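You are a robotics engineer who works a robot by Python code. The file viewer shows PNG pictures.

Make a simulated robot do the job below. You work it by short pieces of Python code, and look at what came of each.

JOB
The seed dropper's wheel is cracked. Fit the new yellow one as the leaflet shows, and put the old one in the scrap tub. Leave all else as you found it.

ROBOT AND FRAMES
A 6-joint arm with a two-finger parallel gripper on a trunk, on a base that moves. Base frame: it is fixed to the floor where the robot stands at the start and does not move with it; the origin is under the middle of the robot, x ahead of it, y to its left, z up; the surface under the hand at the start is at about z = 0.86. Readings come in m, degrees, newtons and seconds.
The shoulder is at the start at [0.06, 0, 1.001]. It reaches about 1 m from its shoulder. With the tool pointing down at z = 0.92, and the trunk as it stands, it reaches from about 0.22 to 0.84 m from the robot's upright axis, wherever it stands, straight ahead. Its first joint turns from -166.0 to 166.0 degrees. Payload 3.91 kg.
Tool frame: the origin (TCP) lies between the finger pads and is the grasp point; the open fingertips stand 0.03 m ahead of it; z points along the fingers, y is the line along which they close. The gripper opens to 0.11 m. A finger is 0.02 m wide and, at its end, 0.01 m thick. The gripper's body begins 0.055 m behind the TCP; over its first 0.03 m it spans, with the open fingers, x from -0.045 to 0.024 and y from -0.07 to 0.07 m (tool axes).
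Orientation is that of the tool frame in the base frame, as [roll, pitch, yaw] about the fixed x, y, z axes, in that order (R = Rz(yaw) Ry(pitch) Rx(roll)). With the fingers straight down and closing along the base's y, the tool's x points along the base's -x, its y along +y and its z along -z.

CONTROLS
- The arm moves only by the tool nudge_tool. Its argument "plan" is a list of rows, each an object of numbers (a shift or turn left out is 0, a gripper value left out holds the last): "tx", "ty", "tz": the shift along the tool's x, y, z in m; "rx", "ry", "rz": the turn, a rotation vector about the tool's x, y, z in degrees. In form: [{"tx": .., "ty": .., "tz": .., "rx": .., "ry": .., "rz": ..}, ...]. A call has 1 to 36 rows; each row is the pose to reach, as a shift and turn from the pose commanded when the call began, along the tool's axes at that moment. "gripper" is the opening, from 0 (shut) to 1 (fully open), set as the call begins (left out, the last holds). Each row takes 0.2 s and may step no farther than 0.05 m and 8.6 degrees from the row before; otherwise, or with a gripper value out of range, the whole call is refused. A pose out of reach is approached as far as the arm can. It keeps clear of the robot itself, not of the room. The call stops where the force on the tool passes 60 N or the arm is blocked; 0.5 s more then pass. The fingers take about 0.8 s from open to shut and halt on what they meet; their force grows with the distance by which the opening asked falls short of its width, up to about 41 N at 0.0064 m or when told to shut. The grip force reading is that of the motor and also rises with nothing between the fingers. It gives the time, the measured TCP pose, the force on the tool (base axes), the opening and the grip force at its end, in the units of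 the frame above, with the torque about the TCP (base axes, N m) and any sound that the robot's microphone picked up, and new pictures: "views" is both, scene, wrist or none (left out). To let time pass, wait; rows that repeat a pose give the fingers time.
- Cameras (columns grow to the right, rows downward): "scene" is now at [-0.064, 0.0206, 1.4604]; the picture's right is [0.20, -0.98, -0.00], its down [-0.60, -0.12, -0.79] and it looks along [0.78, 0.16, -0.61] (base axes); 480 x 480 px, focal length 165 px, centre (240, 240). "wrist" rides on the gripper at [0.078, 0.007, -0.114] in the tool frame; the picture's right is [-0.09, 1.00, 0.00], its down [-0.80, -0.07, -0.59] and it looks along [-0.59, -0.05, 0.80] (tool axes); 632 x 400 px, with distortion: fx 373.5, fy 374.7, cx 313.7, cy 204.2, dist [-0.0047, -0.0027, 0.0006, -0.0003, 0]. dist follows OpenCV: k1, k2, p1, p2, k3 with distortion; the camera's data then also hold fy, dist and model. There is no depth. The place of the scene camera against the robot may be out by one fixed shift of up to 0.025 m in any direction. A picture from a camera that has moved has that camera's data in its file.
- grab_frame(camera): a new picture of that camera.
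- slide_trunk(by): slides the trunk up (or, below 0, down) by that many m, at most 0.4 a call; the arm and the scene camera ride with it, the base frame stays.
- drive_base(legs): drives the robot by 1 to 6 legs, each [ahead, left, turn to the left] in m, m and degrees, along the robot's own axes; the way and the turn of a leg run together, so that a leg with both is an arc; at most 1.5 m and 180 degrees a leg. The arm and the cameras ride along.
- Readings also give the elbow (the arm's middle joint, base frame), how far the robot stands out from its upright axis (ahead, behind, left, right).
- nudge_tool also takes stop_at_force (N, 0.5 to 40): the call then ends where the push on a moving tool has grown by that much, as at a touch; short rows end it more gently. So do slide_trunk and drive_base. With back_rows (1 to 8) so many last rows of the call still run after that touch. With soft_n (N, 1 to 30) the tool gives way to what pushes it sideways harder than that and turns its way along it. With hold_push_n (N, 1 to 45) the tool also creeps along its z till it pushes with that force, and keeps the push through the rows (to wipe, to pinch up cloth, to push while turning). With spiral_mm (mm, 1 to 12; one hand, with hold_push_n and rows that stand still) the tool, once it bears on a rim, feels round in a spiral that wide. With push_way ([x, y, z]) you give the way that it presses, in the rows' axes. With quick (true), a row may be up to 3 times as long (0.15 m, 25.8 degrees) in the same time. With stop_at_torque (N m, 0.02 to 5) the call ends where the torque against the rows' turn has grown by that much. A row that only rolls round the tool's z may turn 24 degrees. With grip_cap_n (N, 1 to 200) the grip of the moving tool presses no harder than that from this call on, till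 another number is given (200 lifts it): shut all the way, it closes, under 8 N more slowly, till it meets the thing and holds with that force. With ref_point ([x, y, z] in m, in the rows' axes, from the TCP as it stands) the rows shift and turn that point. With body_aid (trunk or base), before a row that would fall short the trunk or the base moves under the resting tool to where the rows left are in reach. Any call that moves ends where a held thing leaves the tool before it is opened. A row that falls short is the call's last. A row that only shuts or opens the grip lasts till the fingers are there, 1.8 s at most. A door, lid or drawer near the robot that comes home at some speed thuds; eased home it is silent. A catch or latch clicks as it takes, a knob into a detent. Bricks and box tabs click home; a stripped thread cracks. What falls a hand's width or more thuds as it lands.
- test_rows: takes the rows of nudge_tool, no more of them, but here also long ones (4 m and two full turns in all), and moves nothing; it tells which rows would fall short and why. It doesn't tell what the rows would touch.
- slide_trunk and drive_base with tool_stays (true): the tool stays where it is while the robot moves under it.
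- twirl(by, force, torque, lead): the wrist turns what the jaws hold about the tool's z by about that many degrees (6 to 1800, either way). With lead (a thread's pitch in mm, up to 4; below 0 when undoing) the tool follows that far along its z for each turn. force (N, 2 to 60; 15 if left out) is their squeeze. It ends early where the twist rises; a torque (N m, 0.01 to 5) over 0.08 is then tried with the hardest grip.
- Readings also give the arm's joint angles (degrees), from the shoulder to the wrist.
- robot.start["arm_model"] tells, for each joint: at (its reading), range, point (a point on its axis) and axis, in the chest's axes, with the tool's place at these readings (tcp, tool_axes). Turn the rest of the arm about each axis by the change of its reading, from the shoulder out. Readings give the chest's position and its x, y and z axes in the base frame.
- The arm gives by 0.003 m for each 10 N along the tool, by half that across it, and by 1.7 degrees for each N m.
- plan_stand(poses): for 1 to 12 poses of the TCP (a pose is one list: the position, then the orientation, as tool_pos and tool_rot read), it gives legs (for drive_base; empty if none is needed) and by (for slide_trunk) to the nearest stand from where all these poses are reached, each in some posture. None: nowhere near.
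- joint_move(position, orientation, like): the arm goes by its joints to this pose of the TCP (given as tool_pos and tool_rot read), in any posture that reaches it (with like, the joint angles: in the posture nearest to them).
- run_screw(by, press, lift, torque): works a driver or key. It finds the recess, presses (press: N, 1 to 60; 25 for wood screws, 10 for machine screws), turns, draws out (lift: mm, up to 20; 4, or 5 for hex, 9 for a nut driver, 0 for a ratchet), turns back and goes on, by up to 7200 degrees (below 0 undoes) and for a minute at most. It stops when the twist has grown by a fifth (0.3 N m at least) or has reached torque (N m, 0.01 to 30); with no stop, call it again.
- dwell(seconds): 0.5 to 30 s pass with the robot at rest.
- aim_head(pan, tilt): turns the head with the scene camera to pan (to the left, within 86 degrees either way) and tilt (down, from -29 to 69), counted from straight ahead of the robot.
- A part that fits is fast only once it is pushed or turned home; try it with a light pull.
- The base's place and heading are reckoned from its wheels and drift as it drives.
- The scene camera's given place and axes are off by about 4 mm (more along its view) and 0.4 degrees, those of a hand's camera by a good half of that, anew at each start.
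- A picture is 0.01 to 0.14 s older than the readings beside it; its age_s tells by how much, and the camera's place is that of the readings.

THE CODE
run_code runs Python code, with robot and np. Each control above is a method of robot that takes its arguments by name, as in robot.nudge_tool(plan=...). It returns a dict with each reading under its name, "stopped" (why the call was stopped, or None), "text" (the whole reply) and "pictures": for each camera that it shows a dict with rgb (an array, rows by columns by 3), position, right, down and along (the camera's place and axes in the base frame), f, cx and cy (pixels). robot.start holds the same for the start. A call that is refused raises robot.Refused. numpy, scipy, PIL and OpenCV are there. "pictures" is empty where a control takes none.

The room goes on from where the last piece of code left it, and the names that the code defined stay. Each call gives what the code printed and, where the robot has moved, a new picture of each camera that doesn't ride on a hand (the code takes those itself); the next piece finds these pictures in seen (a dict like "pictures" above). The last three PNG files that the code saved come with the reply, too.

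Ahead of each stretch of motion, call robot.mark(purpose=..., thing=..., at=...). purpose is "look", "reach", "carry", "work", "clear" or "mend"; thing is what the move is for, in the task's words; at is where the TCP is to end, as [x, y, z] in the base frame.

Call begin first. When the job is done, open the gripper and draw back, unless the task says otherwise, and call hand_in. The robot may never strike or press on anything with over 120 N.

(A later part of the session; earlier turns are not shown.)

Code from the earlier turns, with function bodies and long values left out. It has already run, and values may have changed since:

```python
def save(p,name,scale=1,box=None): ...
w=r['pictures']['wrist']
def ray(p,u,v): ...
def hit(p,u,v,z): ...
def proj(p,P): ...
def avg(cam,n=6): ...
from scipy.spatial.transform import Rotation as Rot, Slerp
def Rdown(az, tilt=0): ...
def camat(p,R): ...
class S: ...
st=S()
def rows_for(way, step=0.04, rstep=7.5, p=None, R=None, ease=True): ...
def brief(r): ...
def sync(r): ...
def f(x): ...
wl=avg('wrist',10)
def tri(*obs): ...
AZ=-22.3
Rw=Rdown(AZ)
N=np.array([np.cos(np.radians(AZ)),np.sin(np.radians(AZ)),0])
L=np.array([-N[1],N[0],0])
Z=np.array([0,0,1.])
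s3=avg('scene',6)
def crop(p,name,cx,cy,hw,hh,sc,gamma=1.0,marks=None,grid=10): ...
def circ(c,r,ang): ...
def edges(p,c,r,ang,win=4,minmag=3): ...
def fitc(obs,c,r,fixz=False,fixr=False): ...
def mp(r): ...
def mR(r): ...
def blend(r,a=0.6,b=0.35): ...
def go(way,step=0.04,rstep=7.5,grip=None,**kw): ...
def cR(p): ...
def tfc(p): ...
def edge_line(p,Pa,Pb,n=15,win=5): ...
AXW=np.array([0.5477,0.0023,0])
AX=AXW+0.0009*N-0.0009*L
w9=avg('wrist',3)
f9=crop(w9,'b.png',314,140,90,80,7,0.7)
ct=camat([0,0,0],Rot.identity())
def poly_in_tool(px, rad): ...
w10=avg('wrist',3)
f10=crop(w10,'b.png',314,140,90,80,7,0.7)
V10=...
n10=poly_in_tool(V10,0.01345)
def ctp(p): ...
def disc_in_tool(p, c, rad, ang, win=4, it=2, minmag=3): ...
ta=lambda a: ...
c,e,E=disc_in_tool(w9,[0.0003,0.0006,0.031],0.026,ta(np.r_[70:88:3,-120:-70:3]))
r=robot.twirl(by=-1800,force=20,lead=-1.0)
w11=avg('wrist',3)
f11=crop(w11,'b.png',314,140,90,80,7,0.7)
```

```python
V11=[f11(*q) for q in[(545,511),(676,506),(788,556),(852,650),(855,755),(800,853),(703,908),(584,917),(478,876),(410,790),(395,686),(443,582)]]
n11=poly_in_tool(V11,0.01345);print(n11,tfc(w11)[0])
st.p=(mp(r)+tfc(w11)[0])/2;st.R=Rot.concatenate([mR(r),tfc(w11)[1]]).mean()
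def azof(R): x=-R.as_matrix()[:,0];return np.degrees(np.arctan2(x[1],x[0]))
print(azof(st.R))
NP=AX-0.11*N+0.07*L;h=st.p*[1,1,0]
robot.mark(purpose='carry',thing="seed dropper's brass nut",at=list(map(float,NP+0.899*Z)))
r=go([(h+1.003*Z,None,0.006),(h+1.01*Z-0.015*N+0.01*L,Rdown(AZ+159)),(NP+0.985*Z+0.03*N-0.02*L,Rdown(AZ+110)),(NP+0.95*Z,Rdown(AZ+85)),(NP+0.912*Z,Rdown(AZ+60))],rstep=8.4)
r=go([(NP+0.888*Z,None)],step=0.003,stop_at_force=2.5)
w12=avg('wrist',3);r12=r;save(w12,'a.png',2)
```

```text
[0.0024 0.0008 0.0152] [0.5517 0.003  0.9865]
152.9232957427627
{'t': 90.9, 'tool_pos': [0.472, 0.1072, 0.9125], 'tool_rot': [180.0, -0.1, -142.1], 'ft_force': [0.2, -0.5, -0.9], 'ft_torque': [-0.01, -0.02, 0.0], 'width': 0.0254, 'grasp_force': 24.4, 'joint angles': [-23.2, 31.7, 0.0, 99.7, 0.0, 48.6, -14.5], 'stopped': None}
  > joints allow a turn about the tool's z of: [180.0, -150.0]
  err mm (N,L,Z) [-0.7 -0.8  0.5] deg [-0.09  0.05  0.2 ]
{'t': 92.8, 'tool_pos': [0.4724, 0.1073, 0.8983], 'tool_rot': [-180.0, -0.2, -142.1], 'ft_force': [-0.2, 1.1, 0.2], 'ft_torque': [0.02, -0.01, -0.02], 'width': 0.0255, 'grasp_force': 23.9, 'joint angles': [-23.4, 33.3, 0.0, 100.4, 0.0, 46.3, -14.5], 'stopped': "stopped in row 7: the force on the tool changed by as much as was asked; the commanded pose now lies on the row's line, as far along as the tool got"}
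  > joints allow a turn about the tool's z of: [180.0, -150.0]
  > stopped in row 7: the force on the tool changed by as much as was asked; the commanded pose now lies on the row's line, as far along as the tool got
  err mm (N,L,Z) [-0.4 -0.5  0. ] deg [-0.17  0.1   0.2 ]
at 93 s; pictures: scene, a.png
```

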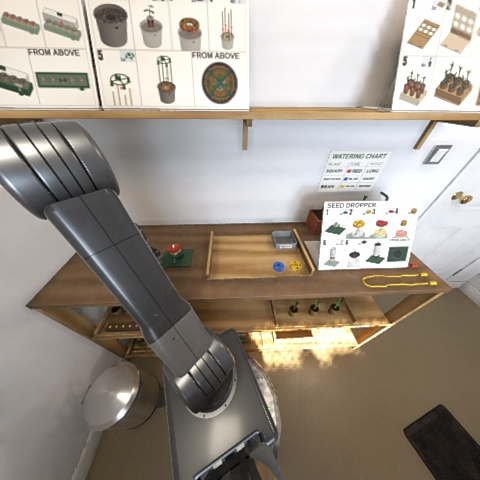

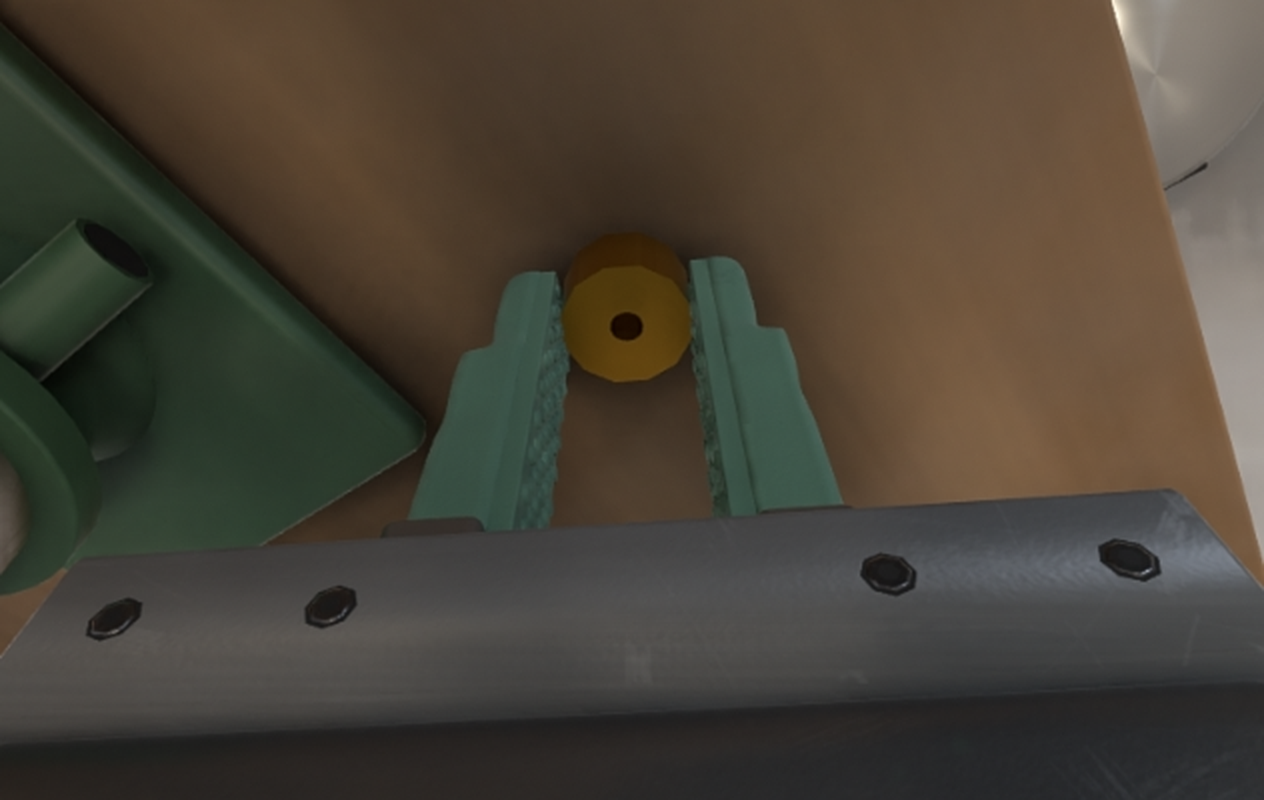

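```python
NPS=(mp(r)+tfc(w12)[0]+st.p)/3;NUT=NPS+st.R.apply(n11);print(NPS,NUT)
robot.mark(purpose='clear',thing="seed dropper's brass nut",at=list(map(float,NP+0.95*Z)))
r=go([(st.p,None)],grip=0.45)
robot.mark(purpose='reach',thing="seed dropper's red brush plate",at=list(map(float,AX+0.965*Z)))
r=go([(NP+0.925*Z,None,0.015),(NP+0.985*Z+0.02*N-0.012*L,Rdown(AZ+36)),(AX+1.0*Z-0.03*N+0.02*L,Rdown(AZ+11)),(AX+0.992*Z,Rw,0.015)],rstep=8.4,grip=0.64)
w13=avg('wrist',4);r13=r;f13=crop(w13,'b.png',314,125,80,70,8,0.7);print(tfc(w13)[0])
```

```text
[0.4728 0.1072 0.8984] [0.4704 0.1063 0.8832]
{'t': 93.5, 'tool_pos': [0.4717, 0.1068, 0.8972], 'tool_rot': [-180.0, -0.2, -142.1], 'ft_force': [0.0, 0.0, 0.5], 'ft_torque': [-0.03, -0.02, 0.01], 'width': 0.0497, 'grasp_force': 0.1, 'joint angles': [-23.3, 33.3, 0.0, 100.5, 0.0, 46.3, -14.6], 'stopped': None}
  > mean force: [0.27, 0.13, -0.28]
  > joints allow a turn about the tool's z of: [180.0, -150.0]
  err mm (N,L,Z) [-0.9 -1.3 -1.1] deg [-0.17  0.1   0.2 ]
{'t': 96.2, 'tool_pos': [0.5487, 0.0016, 0.9906], 'tool_rot': [179.9, 0.0, 157.8], 'ft_force': [0.6, -0.3, -0.7], 'ft_torque': [0.0, 0.0, -0.02], 'width': 0.0707, 'grasp_force': 0.1, 'joint angles': [-7.6, 31.0, 0.0, 84.3, 0.3, 64.6, 29.6], 'stopped': None}
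  > joints allow a turn about the tool's z of: [140.0, -200.0]
  err mm (N,L,Z) [ 0.3  0.6 -1.4] deg [0.1 0.  0.1]
b.png origin 234 55 scale 8
[ 0.5483 -0.0003  0.9909]
at 96 s; pictures: scene, b.png
```

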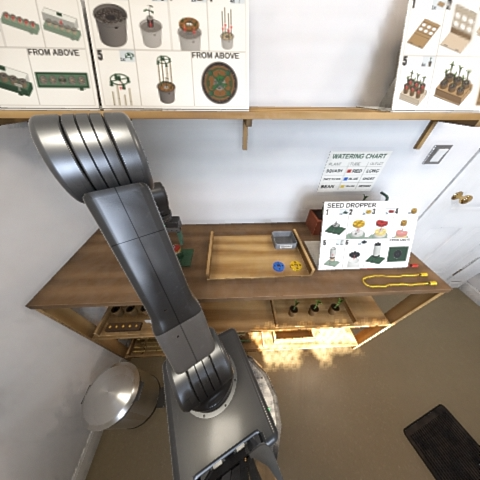

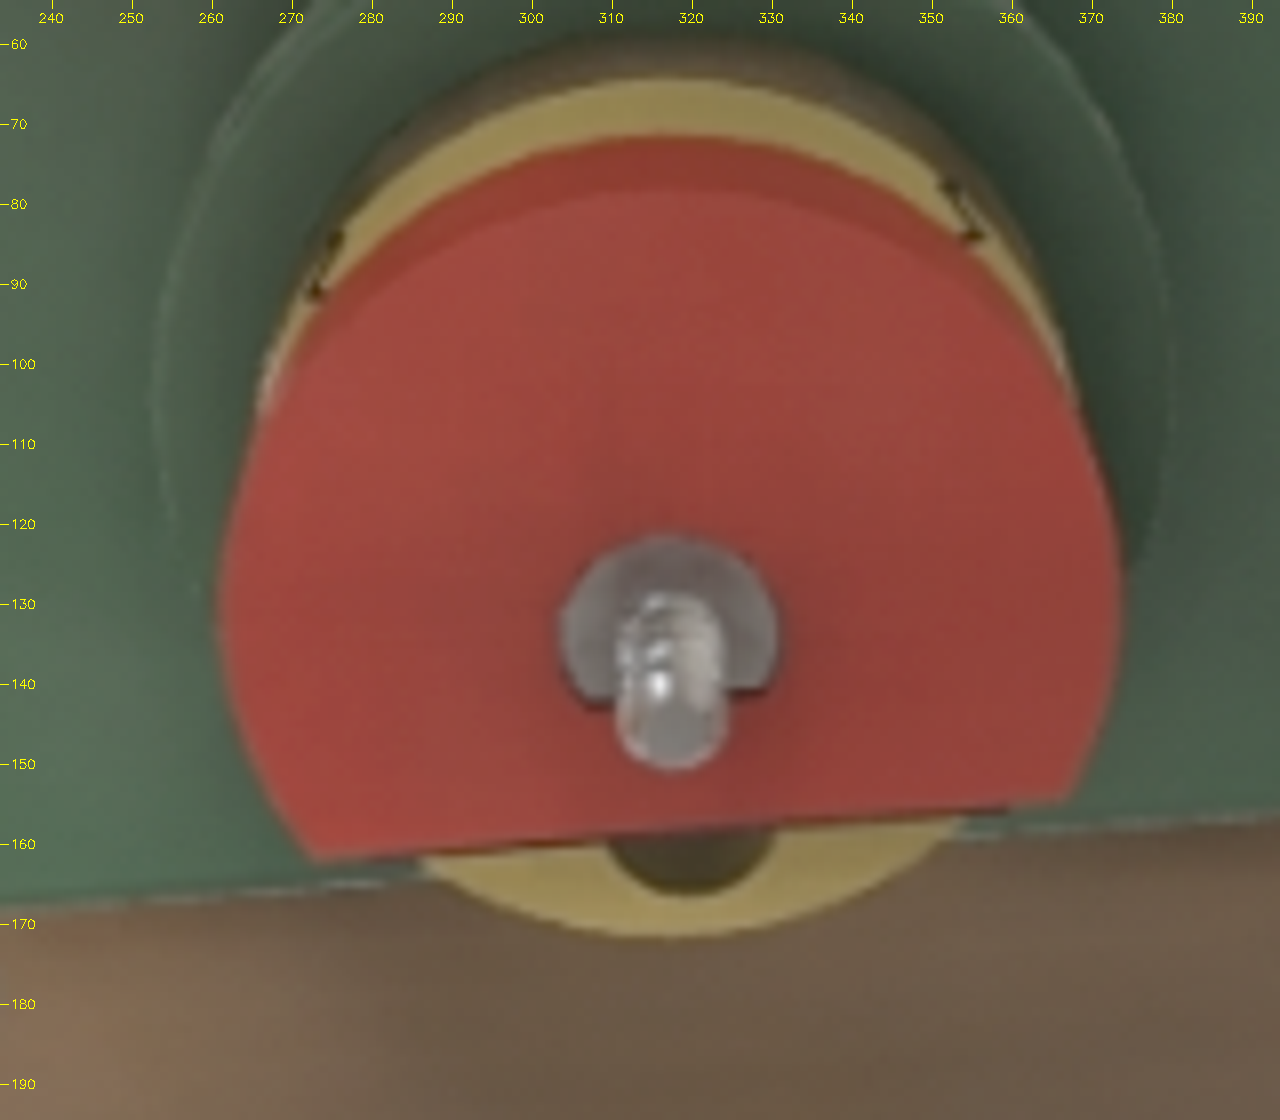

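```python
cam=ctp(w13)
# lower edge of red (front), lower edge of wheel (front), top edge of red (front+sides), top of wheel (back)
def E_(p,c,rad,a,win=2.5,mm=3): return edges(ctp(p),c,rad,ta(a),win=win,minmag=mm)
c=np.array([0.001,0.002,0.044])
Et=np.r_[E_(w13,c,0.026,np.r_[-40:41:4],2.5,1.5),E_(w13,c,0.026,np.r_[85:113:3,-112:-84:3])]
cR_,_,e=fitc([(cam,Et)],c,0.026,fixr=True);print('red top',cR_,e)
c=cR_+[0,0,0.01]
Eb=np.r_[E_(w13,c,0.026,np.r_[-40:41:4]),E_(w13,c,0.026,np.r_[150:211:4])]
cW_,_,e=fitc([(cam,Eb)],c,0.026,fixr=True);print('wheel top',cW_,e)
for nm,y in(('red top',188),('red bot',133),('wheel bot',78)):
    d=ray(ct,*f13(668,y));t=(cR_[0]+0.026-ct['position'][0])/d[0];print(nm,ct['position']+t*d)
print('shank',hit(ct,*f13(668,634),cR_[2]),[hit(ct,*f13(*q),cR_[2]) for q in[(557,640),(781,628),(668,533),(600,708),(750,696)]])
d=ray(ct,*f13(673,720));t=(cR_[0]-ct['position'][0])/d[0];print('stud top',ct['position']+t*d)
a,b=hit(ct,*f13(318,862),cR_[2]),hit(ct,*f13(1062,800),cR_[2]);print(a,b,np.degrees(np.arctan2((b-a)[0],(b-a)[1])))
```

```text
red top [0.0001 0.0024 0.0446] 0.03530169845157409
wheel top [-0.0002  0.0024  0.055 ] 0.05300875294689776
red top [0.0261 0.0045 0.0446]
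red bot [0.0261 0.0046 0.054 ]
wheel bot [0.0261 0.0046 0.0643]
shank [0.0005 0.0024 0.0446] [array([ 0.0007, -0.0041,  0.0446]), array([0.0003, 0.0089, 0.0446]), array([0.0067, 0.0029, 0.0446]), array([-0.0039, -0.002 ,  0.0446]), array([-0.0039,  0.0068,  0.0446])]
stud top [0.0001 0.0025 0.0348]
[-0.0127 -0.0201  0.0446] [-0.0124  0.025   0.0446] 0.35521180571203553
at 96 s; pictures: none, as the robot has not moved
```

```python
G=np.array([0.0011,0.0008])
def rel(dx,dy,dz): return st.p+st.R.apply([dx,dy,dz])
tg=rel(cR_[0]-G[0],cR_[1]-G[1],0.0262)
r=go([(tg+0.005*Z,None,0.011),(tg,None,0.003)])
w14=avg('wrist',3);r14=r
def red_in_tool(p,c,back=True):
    cam=ctp(p);c=np.array(c,float)
    for i in range(2):
        Et=np.r_[E_(p,c,0.026,np.r_[-40:41:4],3 if i==0 else 2,1.2),E_(p,c,0.026,np.r_[85:113:3,-112:-84:3],4 if i==0 else 2)]
        c,_,e=fitc([(cam,Et)],c,0.026,fixr=True)
    return c,e
print(red_in_tool(w14,[*G,0.0184]));f14=crop(w14,'b.png',314,145,100,70,6,0.7)
```

```text
{'t': 97.2, 'tool_pos': [0.5496, 0.0024, 0.9643], 'tool_rot': [179.8, 0.0, 158.1], 'ft_force': [1.7, 0.0, 0.3], 'ft_torque': [-0.01, 0.04, 0.0], 'width': 0.0707, 'grasp_force': 0.1, 'joint angles': [-7.8, 33.2, 0.0, 85.8, 0.2, 60.9, 29.7], 'stopped': None}
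  > joints allow a turn about the tool's z of: [140.0, -200.0]
  err mm (N,L,Z) [-0.2  0.1 -1.5] deg [0.2 0.  0.4]
(array([0.0012, 0.0003, 0.0188]), np.float64(0.04074642869433126))
b.png origin 214 75 scale 6
at 97 s; pictures: scene, b.png
```

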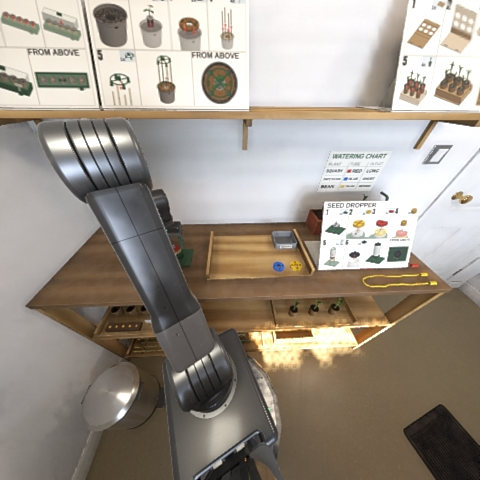

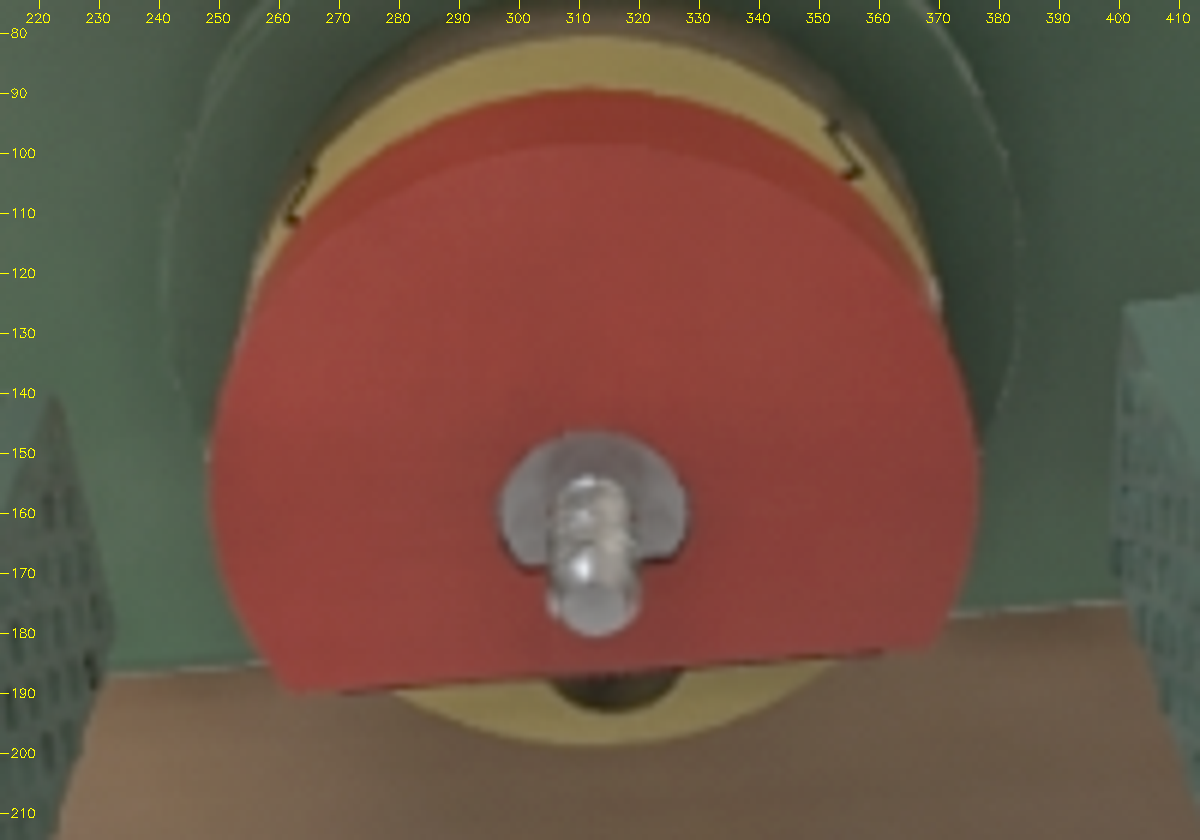

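```python
r=go([(st.p,None)],grip=0,grip_cap_n=22)
w15=avg('wrist',3);r15=r;REDP=st.p.copy();print(REDP,red_in_tool(w15,[*G,0.0184]));crop(w15,'a.png',314,145,100,70,6,0.7)
if 0.047<r['width']<0.054:
    robot.mark(purpose='work',thing="seed dropper's red brush plate",at=list(map(float,REDP+0.03*Z)))
    r=go([(REDP+0.03*Z,None)],step=0.005,stop_at_force=10)
    w16=avg('wrist',3);r16=r;print(red_in_tool(w16,[*G,0.0184]));crop(w16,'b.png',314,125,100,90,6,0.7)
```

```text
{'t': 98.9, 'tool_pos': [0.5491, 0.0021, 0.9646], 'tool_rot': [179.9, 0.1, 157.7], 'ft_force': [0.1, 0.7, 1.2], 'ft_torque': [0.02, 0.03, -0.03], 'width': 0.0504, 'grasp_force': 19.4, 'joint angles': [-7.8, 33.1, 0.0, 85.9, -0.1, 60.8, 30.3], 'stopped': None}
  > mean force: [-0.04, 0.06, 0.06]
  > joints allow a turn about the tool's z of: [140.0, -200.0]
  err mm (N,L,Z) [-0.6 -0.4 -1.2] deg [ 0.1 -0.1  0. ]
[0.5498 0.0022 0.9658] (array([0.0005, 0.0005, 0.0196]), np.float64(0.09787120923589882))
a.png origin 214 75 scale 6
{'t': 100.5, 'tool_pos': [0.5489, 0.001, 0.9944], 'tool_rot': [179.9, 0.1, 157.7], 'ft_force': [0.6, -1.0, -0.4], 'ft_torque': [0.0, -0.01, 0.0], 'width': 0.0504, 'grasp_force': 19.3, 'joint angles': [-7.8, 30.7, 0.0, 84.0, 0.0, 65.1, 30.3], 'stopped': None}
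  > joints allow a turn about the tool's z of: [140.0, -200.0]
  err mm (N,L,Z) [-0.3 -1.5 -1.4] deg [ 0.1 -0.1  0. ]
(array([0.0005, 0.0004, 0.0195]), np.float64(0.1125503561357731))
b.png origin 214 35 scale 6
at 101 s; pictures: scene, a.png, b.png
```

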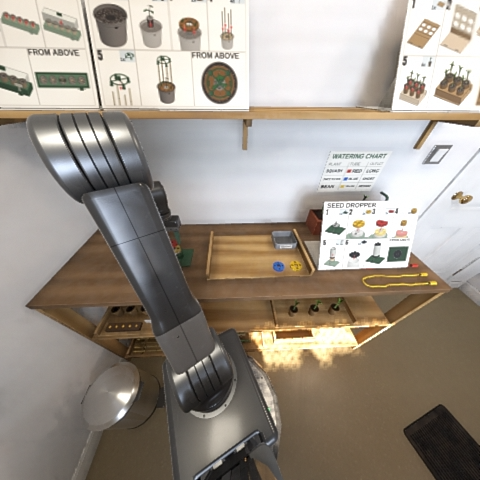

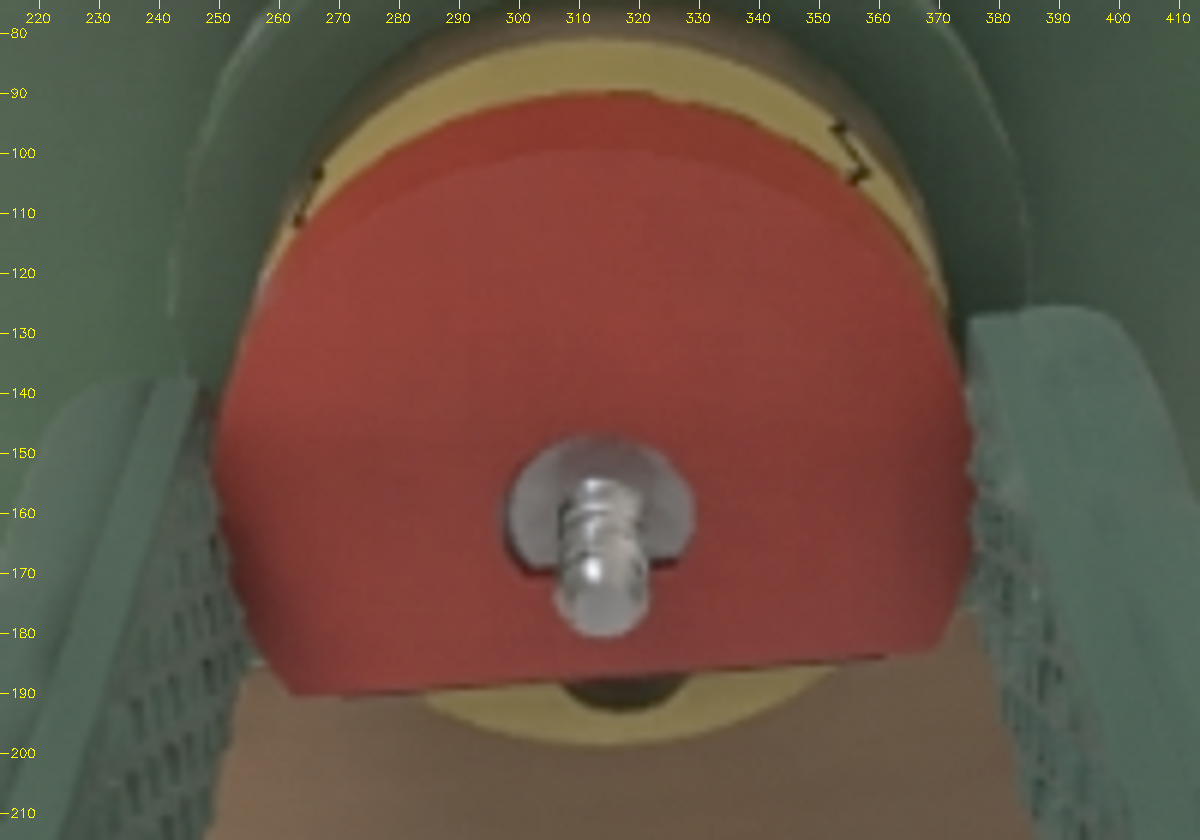

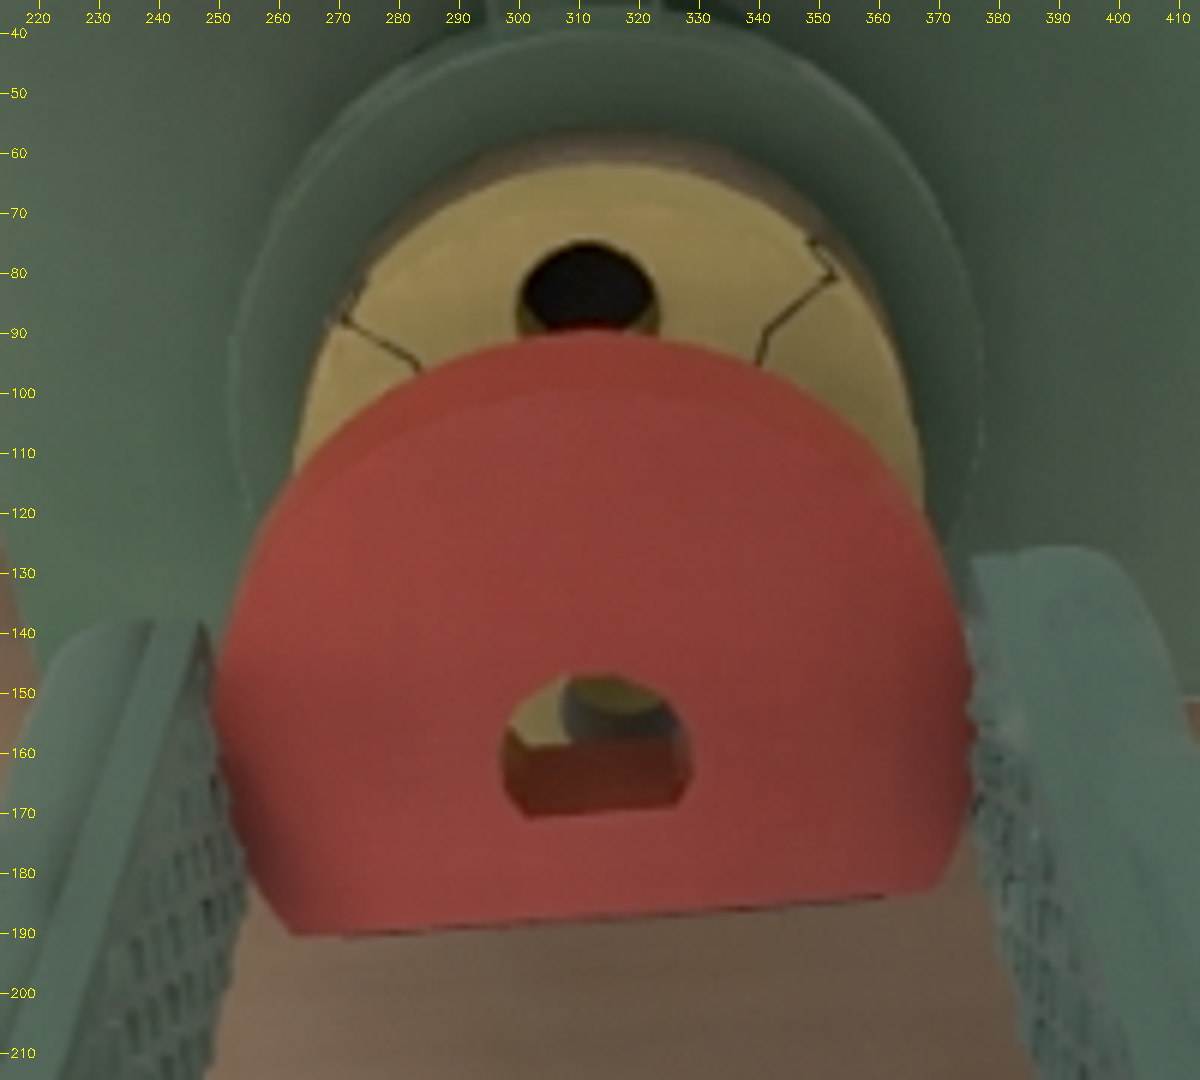

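```python
RP=AX-0.11*N-0.02*L;h=st.p*[1,1,0]
robot.mark(purpose='carry',thing="seed dropper's red brush plate",at=list(map(float,RP+0.896*Z)))
r=go([(h+1.002*Z-0.02*N-0.004*L,None,0.025),(RP+0.99*Z+0.03*N+0.005*L,None,0.032),(RP+0.95*Z,None,0.03),(RP+0.906*Z,None,0.016)])
r=go([(RP+0.885*Z,None)],step=0.003,stop_at_force=2.5)
w17=avg('wrist',3);r17=r;RPS=st.p.copy();print(RPS,red_in_tool(w17,[*G,0.0184]));save(w17,'a.png',2)
```

```text
{'t': 102.5, 'tool_pos': [0.4378, 0.0233, 0.9055], 'tool_rot': [179.9, 0.1, 157.7], 'ft_force': [0.6, -0.9, 0.1], 'ft_torque': [0.03, 0.02, 0.02], 'width': 0.0504, 'grasp_force': 19.4, 'joint angles': [-13.4, 27.9, 0.0, 108.1, -0.1, 43.8, 35.9], 'stopped': None}
  > joints allow a turn about the tool's z of: [130.0, -200.0]
  err mm (N,L,Z) [-0.5 -1.4 -0.5] deg [ 0.1 -0.1  0. ]
{'t': 104.1, 'tool_pos': [0.4373, 0.0247, 0.8939], 'tool_rot': [179.9, 0.1, 157.7], 'ft_force': [-1.2, 0.2, 1.1], 'ft_torque': [0.02, 0.04, 0.04], 'width': 0.0504, 'grasp_force': 18.8, 'joint angles': [-13.6, 29.3, 0.0, 108.7, -0.1, 41.9, 36.0], 'stopped': "stopped in row 5: the force on the tool changed by as much as was asked; the commanded pose now lies on the row's line, as far along as the tool got"}
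  > joints allow a turn about the tool's z of: [130.0, -200.0]
  > stopped in row 5: the force on the tool changed by as much as was asked; the commanded pose now lies on the row's line, as far along as the tool got
  err mm (N,L,Z) [-1.5 -0.3  0. ] deg [ 0.1 -0.1  0. ]
[0.4388 0.0244 0.8939] (array([0.0004, 0.0004, 0.02  ]), np.float64(0.07045978700020647))
at 104 s; pictures: scene, a.png
```

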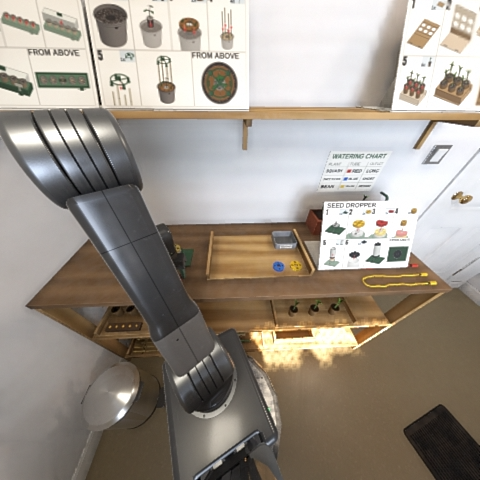

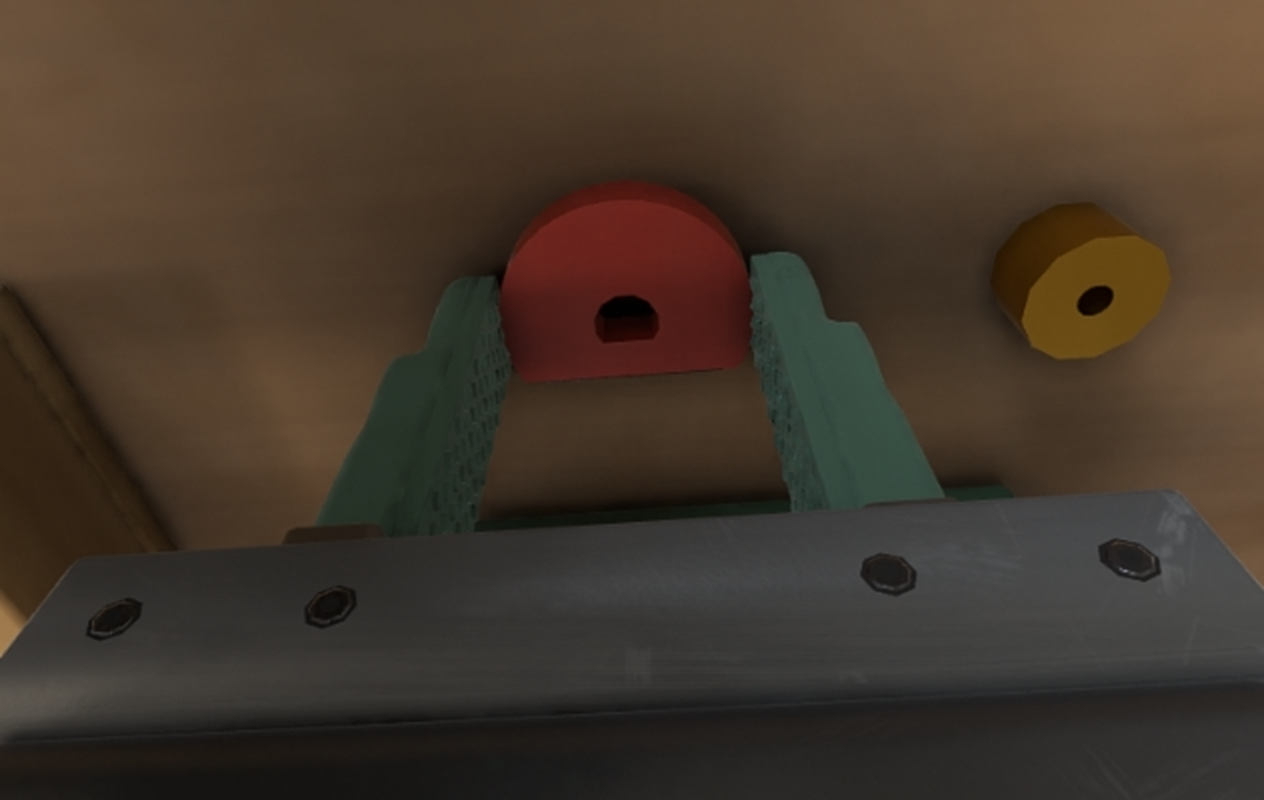

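```python
robot.mark(purpose='clear',thing="seed dropper's red brush plate",at=list(map(float,RP+0.93*Z)))
r=go([(st.p,None)],grip=0.64)
w18=avg('wrist',3);r18=r;print(red_in_tool(w18,[*G,0.0184]))
A2=REDP*[1,1,0]
robot.mark(purpose='reach',thing="cracked wheel",at=list(map(float,A2+0.955*Z)))
r=go([(RP+0.93*Z,None,0.02),(RP+0.98*Z+0.02*N,None,0.03),(A2+0.998*Z-0.03*N,None,0.033),(A2+0.985*Z,None,0.017)])
w19=avg('wrist',4);r19=r;f19=crop(w19,'b.png',314,125,80,70,8,0.7)
def wheel_in_tool(p,c,ang=np.r_[-40:41:4,95:266:5],w0=4):
    cam=ctp(p);c=np.array(c,float)
    for i in range(2):
        Et=E_(p,c,0.026,ang,w0 if i==0 else 2,1.2)
        c,_,e=fitc([(cam,Et)],c,0.026,fixr=True)
    return c,e
cW,e=wheel_in_tool(w19,[*G,0.049]);print(cW,e)
```

```text
{'t': 104.9, 'tool_pos': [0.4376, 0.0249, 0.8934], 'tool_rot': [179.9, 0.1, 157.7], 'ft_force': [0.8, -0.3, 0.3], 'ft_torque': [-0.01, 0.0, 0.0], 'width': 0.0699, 'grasp_force': 0.1, 'joint angles': [-13.6, 29.5, 0.0, 108.6, -0.1, 41.8, 36.0], 'stopped': None}
  > mean force: [0.28, 0.13, 0.33]
  > joints allow a turn about the tool's z of: [130.0, -200.0]
  err mm (N,L,Z) [-1.3  0.  -0.5] deg [ 0.1 -0.1  0. ]
(array([0.0003, 0.    , 0.0184]), np.float64(0.03306892918059773))
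{'t': 107.2, 'tool_pos': [0.5485, 0.0017, 0.9843], 'tool_rot': [179.9, 0.0, 157.7], 'ft_force': [0.3, 0.2, 0.1], 'ft_torque': [0.0, -0.01, 0.02], 'width': 0.0699, 'grasp_force': 0.1, 'joint angles': [-7.8, 31.5, 0.0, 84.6, 0.0, 63.9, 30.2], 'stopped': None}
  > joints allow a turn about the tool's z of: [140.0, -200.0]
  err mm (N,L,Z) [-1.  -1.  -0.7] deg [ 0.1 -0.  -0. ]
b.png origin 234 55 scale 8
[0.0004 0.0012 0.0494] 0.0504737524918801
at 107 s; pictures: scene, b.png
```

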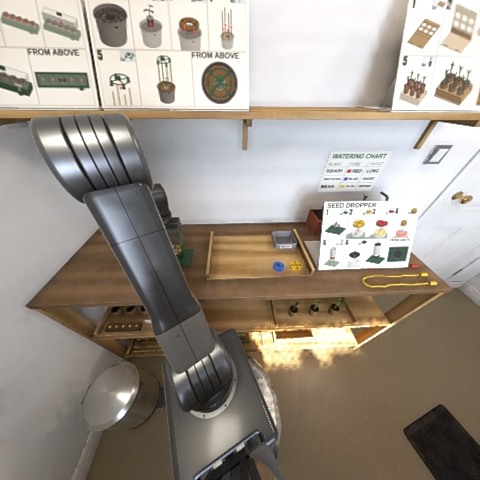

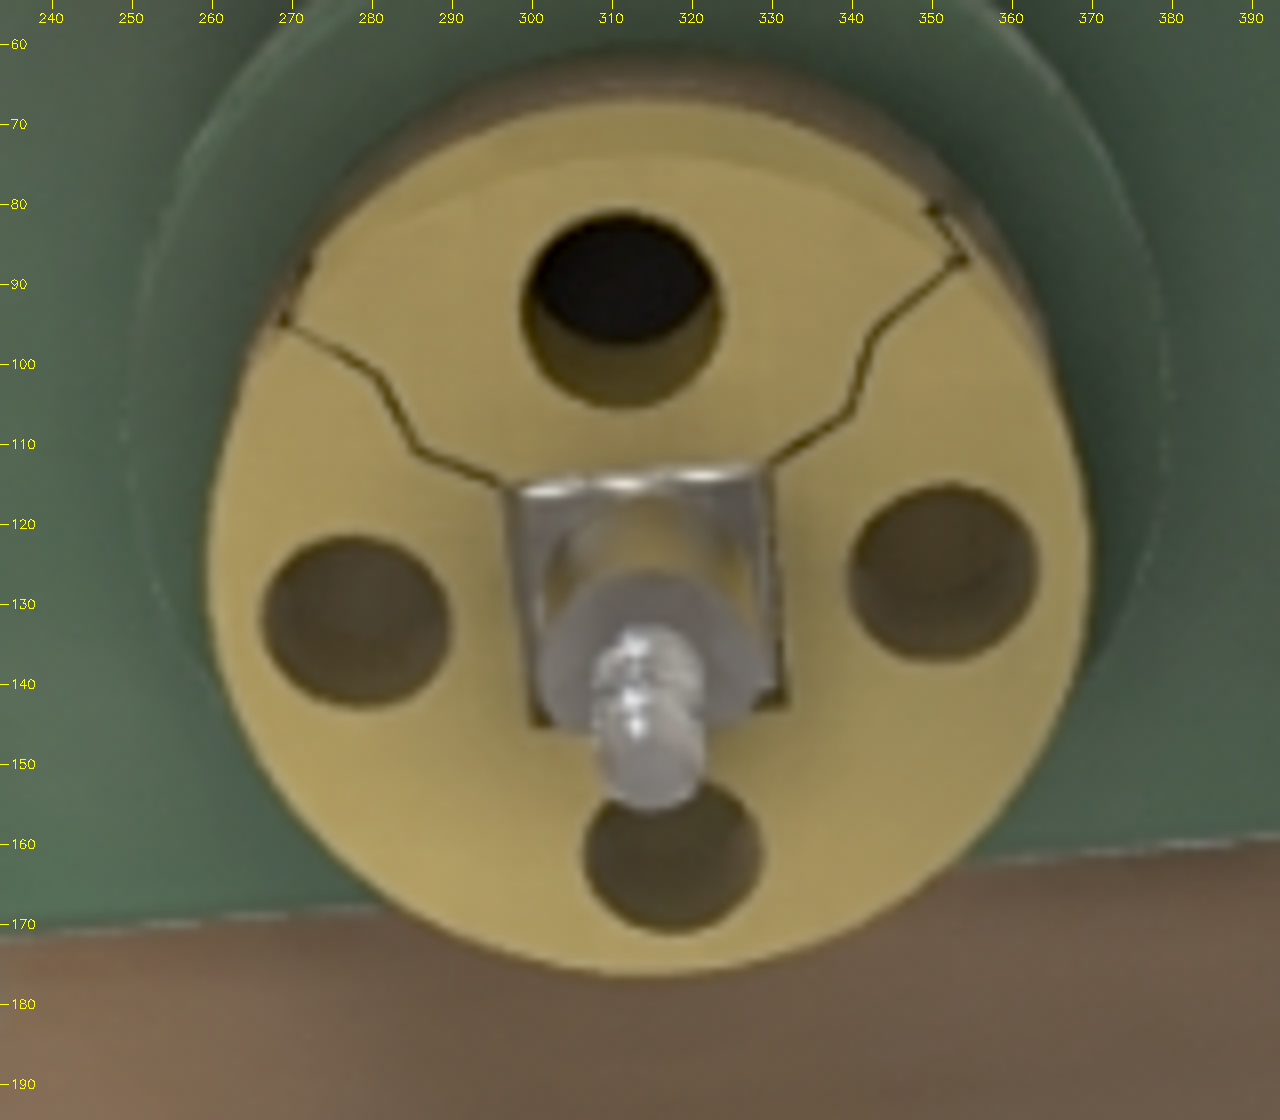

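```python
G=np.array([0.001,0.0004])
tg=rel(cW[0]-G[0],cW[1]-G[1],cW[2]-0.0184)
r=go([(tg+0.005*Z,None,0.013),(tg,None,0.003)])
w20=avg('wrist',3);r20=r;c20,e=wheel_in_tool(w20,[*G,0.0184]);print(c20,e)
if abs(c20[1]-G[1])<0.001 and abs(c20[2]-0.0184)<0.0012:
    r=go([(st.p,None)],grip=0,grip_cap_n=22)
    w21=avg('wrist',3);r21=r;WHP=st.p.copy();print(WHP);crop(w21,'a.png',314,145,100,75,6,0.7)
    if 0.047<r['width']<0.054:
        robot.mark(purpose='work',thing="cracked wheel",at=list(map(float,WHP+0.04*Z)))
        r=go([(WHP+0.04*Z,None)],step=0.005,stop_at_force=10)
        w22=avg('wrist',3);r22=r;crop(w22,'b.png',314,125,100,95,6,0.7)
```

```text
{'t': 108.5, 'tool_pos': [0.5495, 0.0024, 0.9533], 'tool_rot': [179.9, 0.1, 157.7], 'ft_force': [0.2, 0.8, 0.0], 'ft_torque': [0.0, -0.01, -0.01], 'width': 0.0699, 'grasp_force': 0.1, 'joint angles': [-7.8, 34.2, 0.0, 86.5, -0.1, 59.2, 30.3], 'stopped': None}
  > joints allow a turn about the tool's z of: [140.0, -200.0]
  err mm (N,L,Z) [-0.9 -0.7 -0.7] deg [ 0.1 -0.1  0. ]
[0.0013 0.0008 0.0173] 0.04945486701146695
{'t': 109.9, 'tool_pos': [0.5499, 0.0011, 0.9525], 'tool_rot': [179.6, -0.2, 157.6], 'ft_force': [0.1, 0.5, 2.1], 'ft_torque': [-0.01, 0.01, -0.02], 'width': 0.0506, 'grasp_force': 19.4, 'joint angles': [-7.6, 34.2, 0.0, 86.3, 0.5, 59.4, 29.8], 'stopped': None}
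  > mean force: [-0.02, 0.2, -0.1]
  > joints allow a turn about the tool's z of: [140.0, -200.0]
  err mm (N,L,Z) [-0.  -1.8 -1.5] deg [ 0.4  0.2 -0.1]
[0.5506 0.0027 0.954 ]
a.png origin 214 70 scale 6
{'t': 111.9, 'tool_pos': [0.5485, 0.0032, 0.9929], 'tool_rot': [179.7, -0.2, 157.6], 'ft_force': [0.9, -0.4, -0.3], 'ft_torque': [0.0, 0.02, -0.01], 'width': 0.0506, 'grasp_force': 19.1, 'joint angles': [-7.7, 30.9, 0.0, 83.9, 0.4, 65.2, 29.9], 'stopped': None}
  > joints allow a turn about the tool's z of: [140.0, -200.0]
  err mm (N,L,Z) [-2.1 -0.4 -1.1] deg [ 0.3  0.2 -0.1]
b.png origin 214 30 scale 6
at 112 s; pictures: scene, a.png, b.png
```

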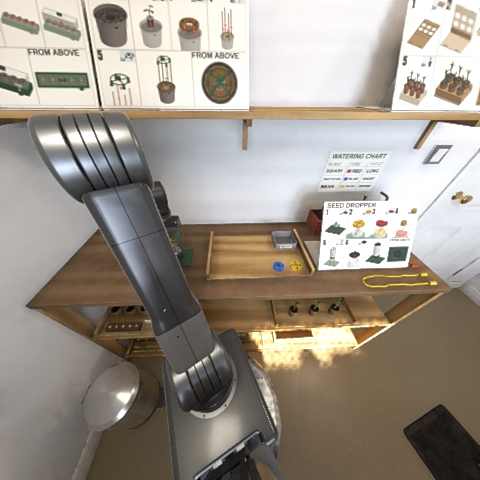

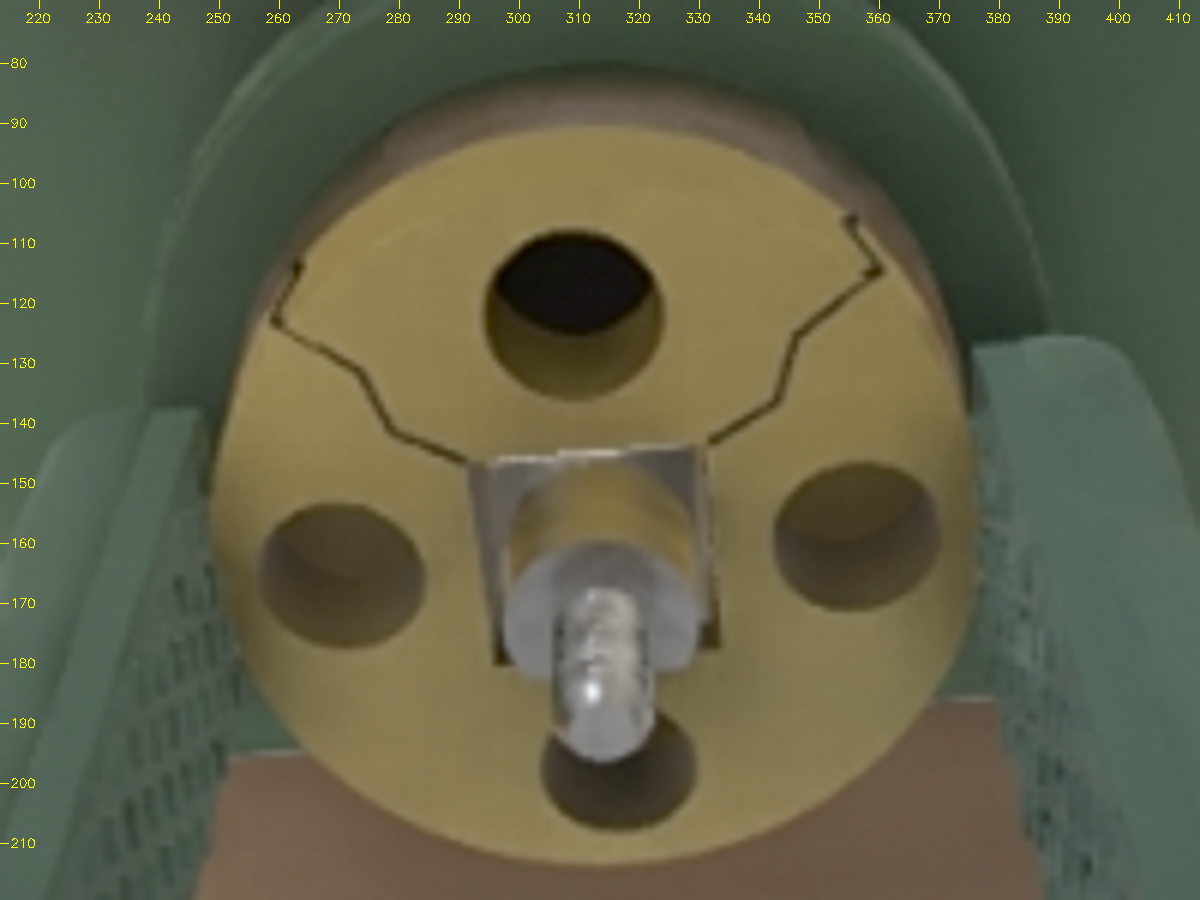

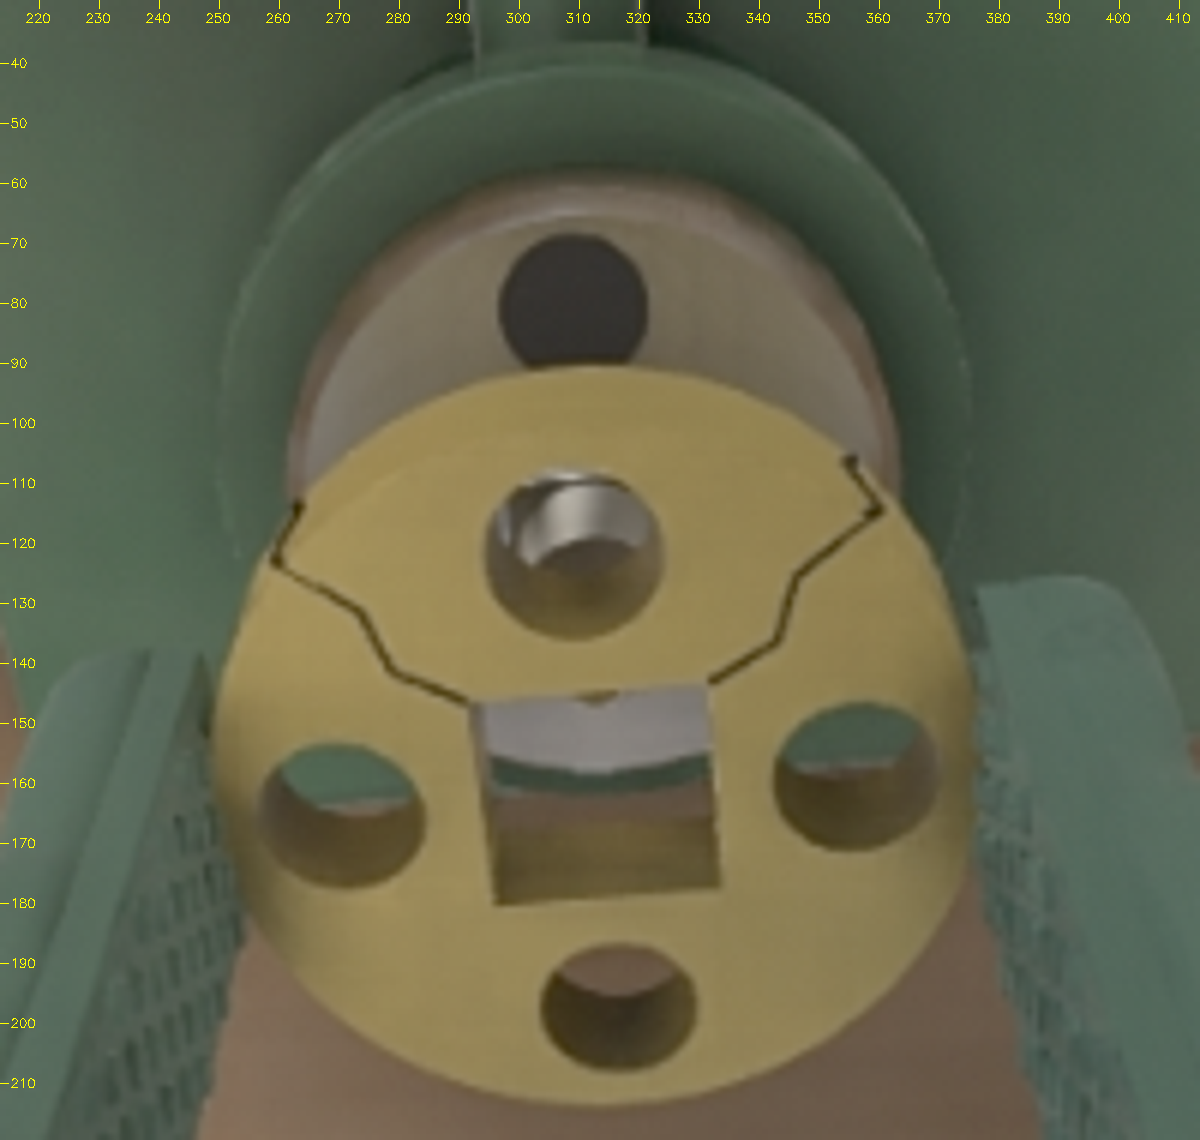

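```python
fl=lambda x,y:(631-(x/2.4-.5),399-(y/2.4-.5))
f0=lambda x,y:(x/2-.5,y/2-.5)
print('label',tri((w,*f0(158,169)),(wl,*fl(77,704))))
def nl(P): return np.array([(P-AXW)@N,(P-AXW)@L,P[2]])
for z in(0.90,0.91):
    print(z,[nl(hit(w,*f0(*q),z)) for q in[(283,240),(5,162),(22,362),(283,330),(150,188),(120,392)]])
    print(z,[nl(hit(wl,*fl(*q),z)) for q in[(55,567),(233,567),(190,668),(100,674),(212,620)]])
print('yellow',nl(hit(wl,*fl(33,893),0.881)),[nl(hit(wl,*fl(*q),0.881)) for q in[(47,861),(73,891),(13,927)]])
s3c=dict(s3);s3c['position']=s3['position']+[0.022,0,0.006]
print(nl(hit(s3c,296,265,0.881)),nl(hit(s3c,278.5,266,0.881)),nl(hit(s3c,284.5,237,0.905)))
crop(s3,'a.png',285,250,40,35,12,1)
crop(wl,'b.png',590,70,42,70,6,0.8)
```

```text
label (array([ 0.3768, -0.5018,  0.895 ]), [array([ 0.8, -1. ]), array([-0.4,  0.7])])
0.9 [array([ 0.0473, -0.4829,  0.9   ]), array([ 0.0458, -0.5847,  0.9   ]), array([ 0.1421, -0.593 ,  0.9   ]), array([ 0.0903, -0.4814,  0.9   ]), array([ 0.0403, -0.5327,  0.9   ]), array([ 0.1467, -0.5522,  0.9   ])]
0.9 [array([ 0.1499, -0.4729,  0.9   ]), array([ 0.1459, -0.5777,  0.9   ]), array([ 0.0512, -0.5819,  0.9   ]), array([ 0.0494, -0.5369,  0.9   ]), array([ 0.0929, -0.581 ,  0.9   ])]
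0.91 [array([ 0.0416, -0.4795,  0.91  ]), array([ 0.0402, -0.5777,  0.91  ]), array([ 0.1331, -0.5857,  0.91  ]), array([ 0.0832, -0.4781,  0.91  ]), array([ 0.0349, -0.5276,  0.91  ]), array([ 0.1375, -0.5464,  0.91  ])]
0.91 [array([ 0.1365, -0.4811,  0.91  ]), array([ 0.1326, -0.5832,  0.91  ]), array([ 0.0403, -0.5873,  0.91  ]), array([ 0.0385, -0.5435,  0.91  ]), array([ 0.0809, -0.5864,  0.91  ])]
yellow [-0.0739 -0.5519  0.881 ] [array([-0.057 , -0.5505,  0.881 ]), array([-0.0746, -0.5685,  0.881 ]), array([-0.0904, -0.5512,  0.881 ])]
[-0.0783 -0.5435  0.881 ] [-0.0802 -0.4642  0.881 ] [ 0.0856 -0.5284  0.905 ]
a.png origin 245 215 scale 12
b.png origin 548 0 scale 6
at 112 s; pictures: a.png, b.png
```

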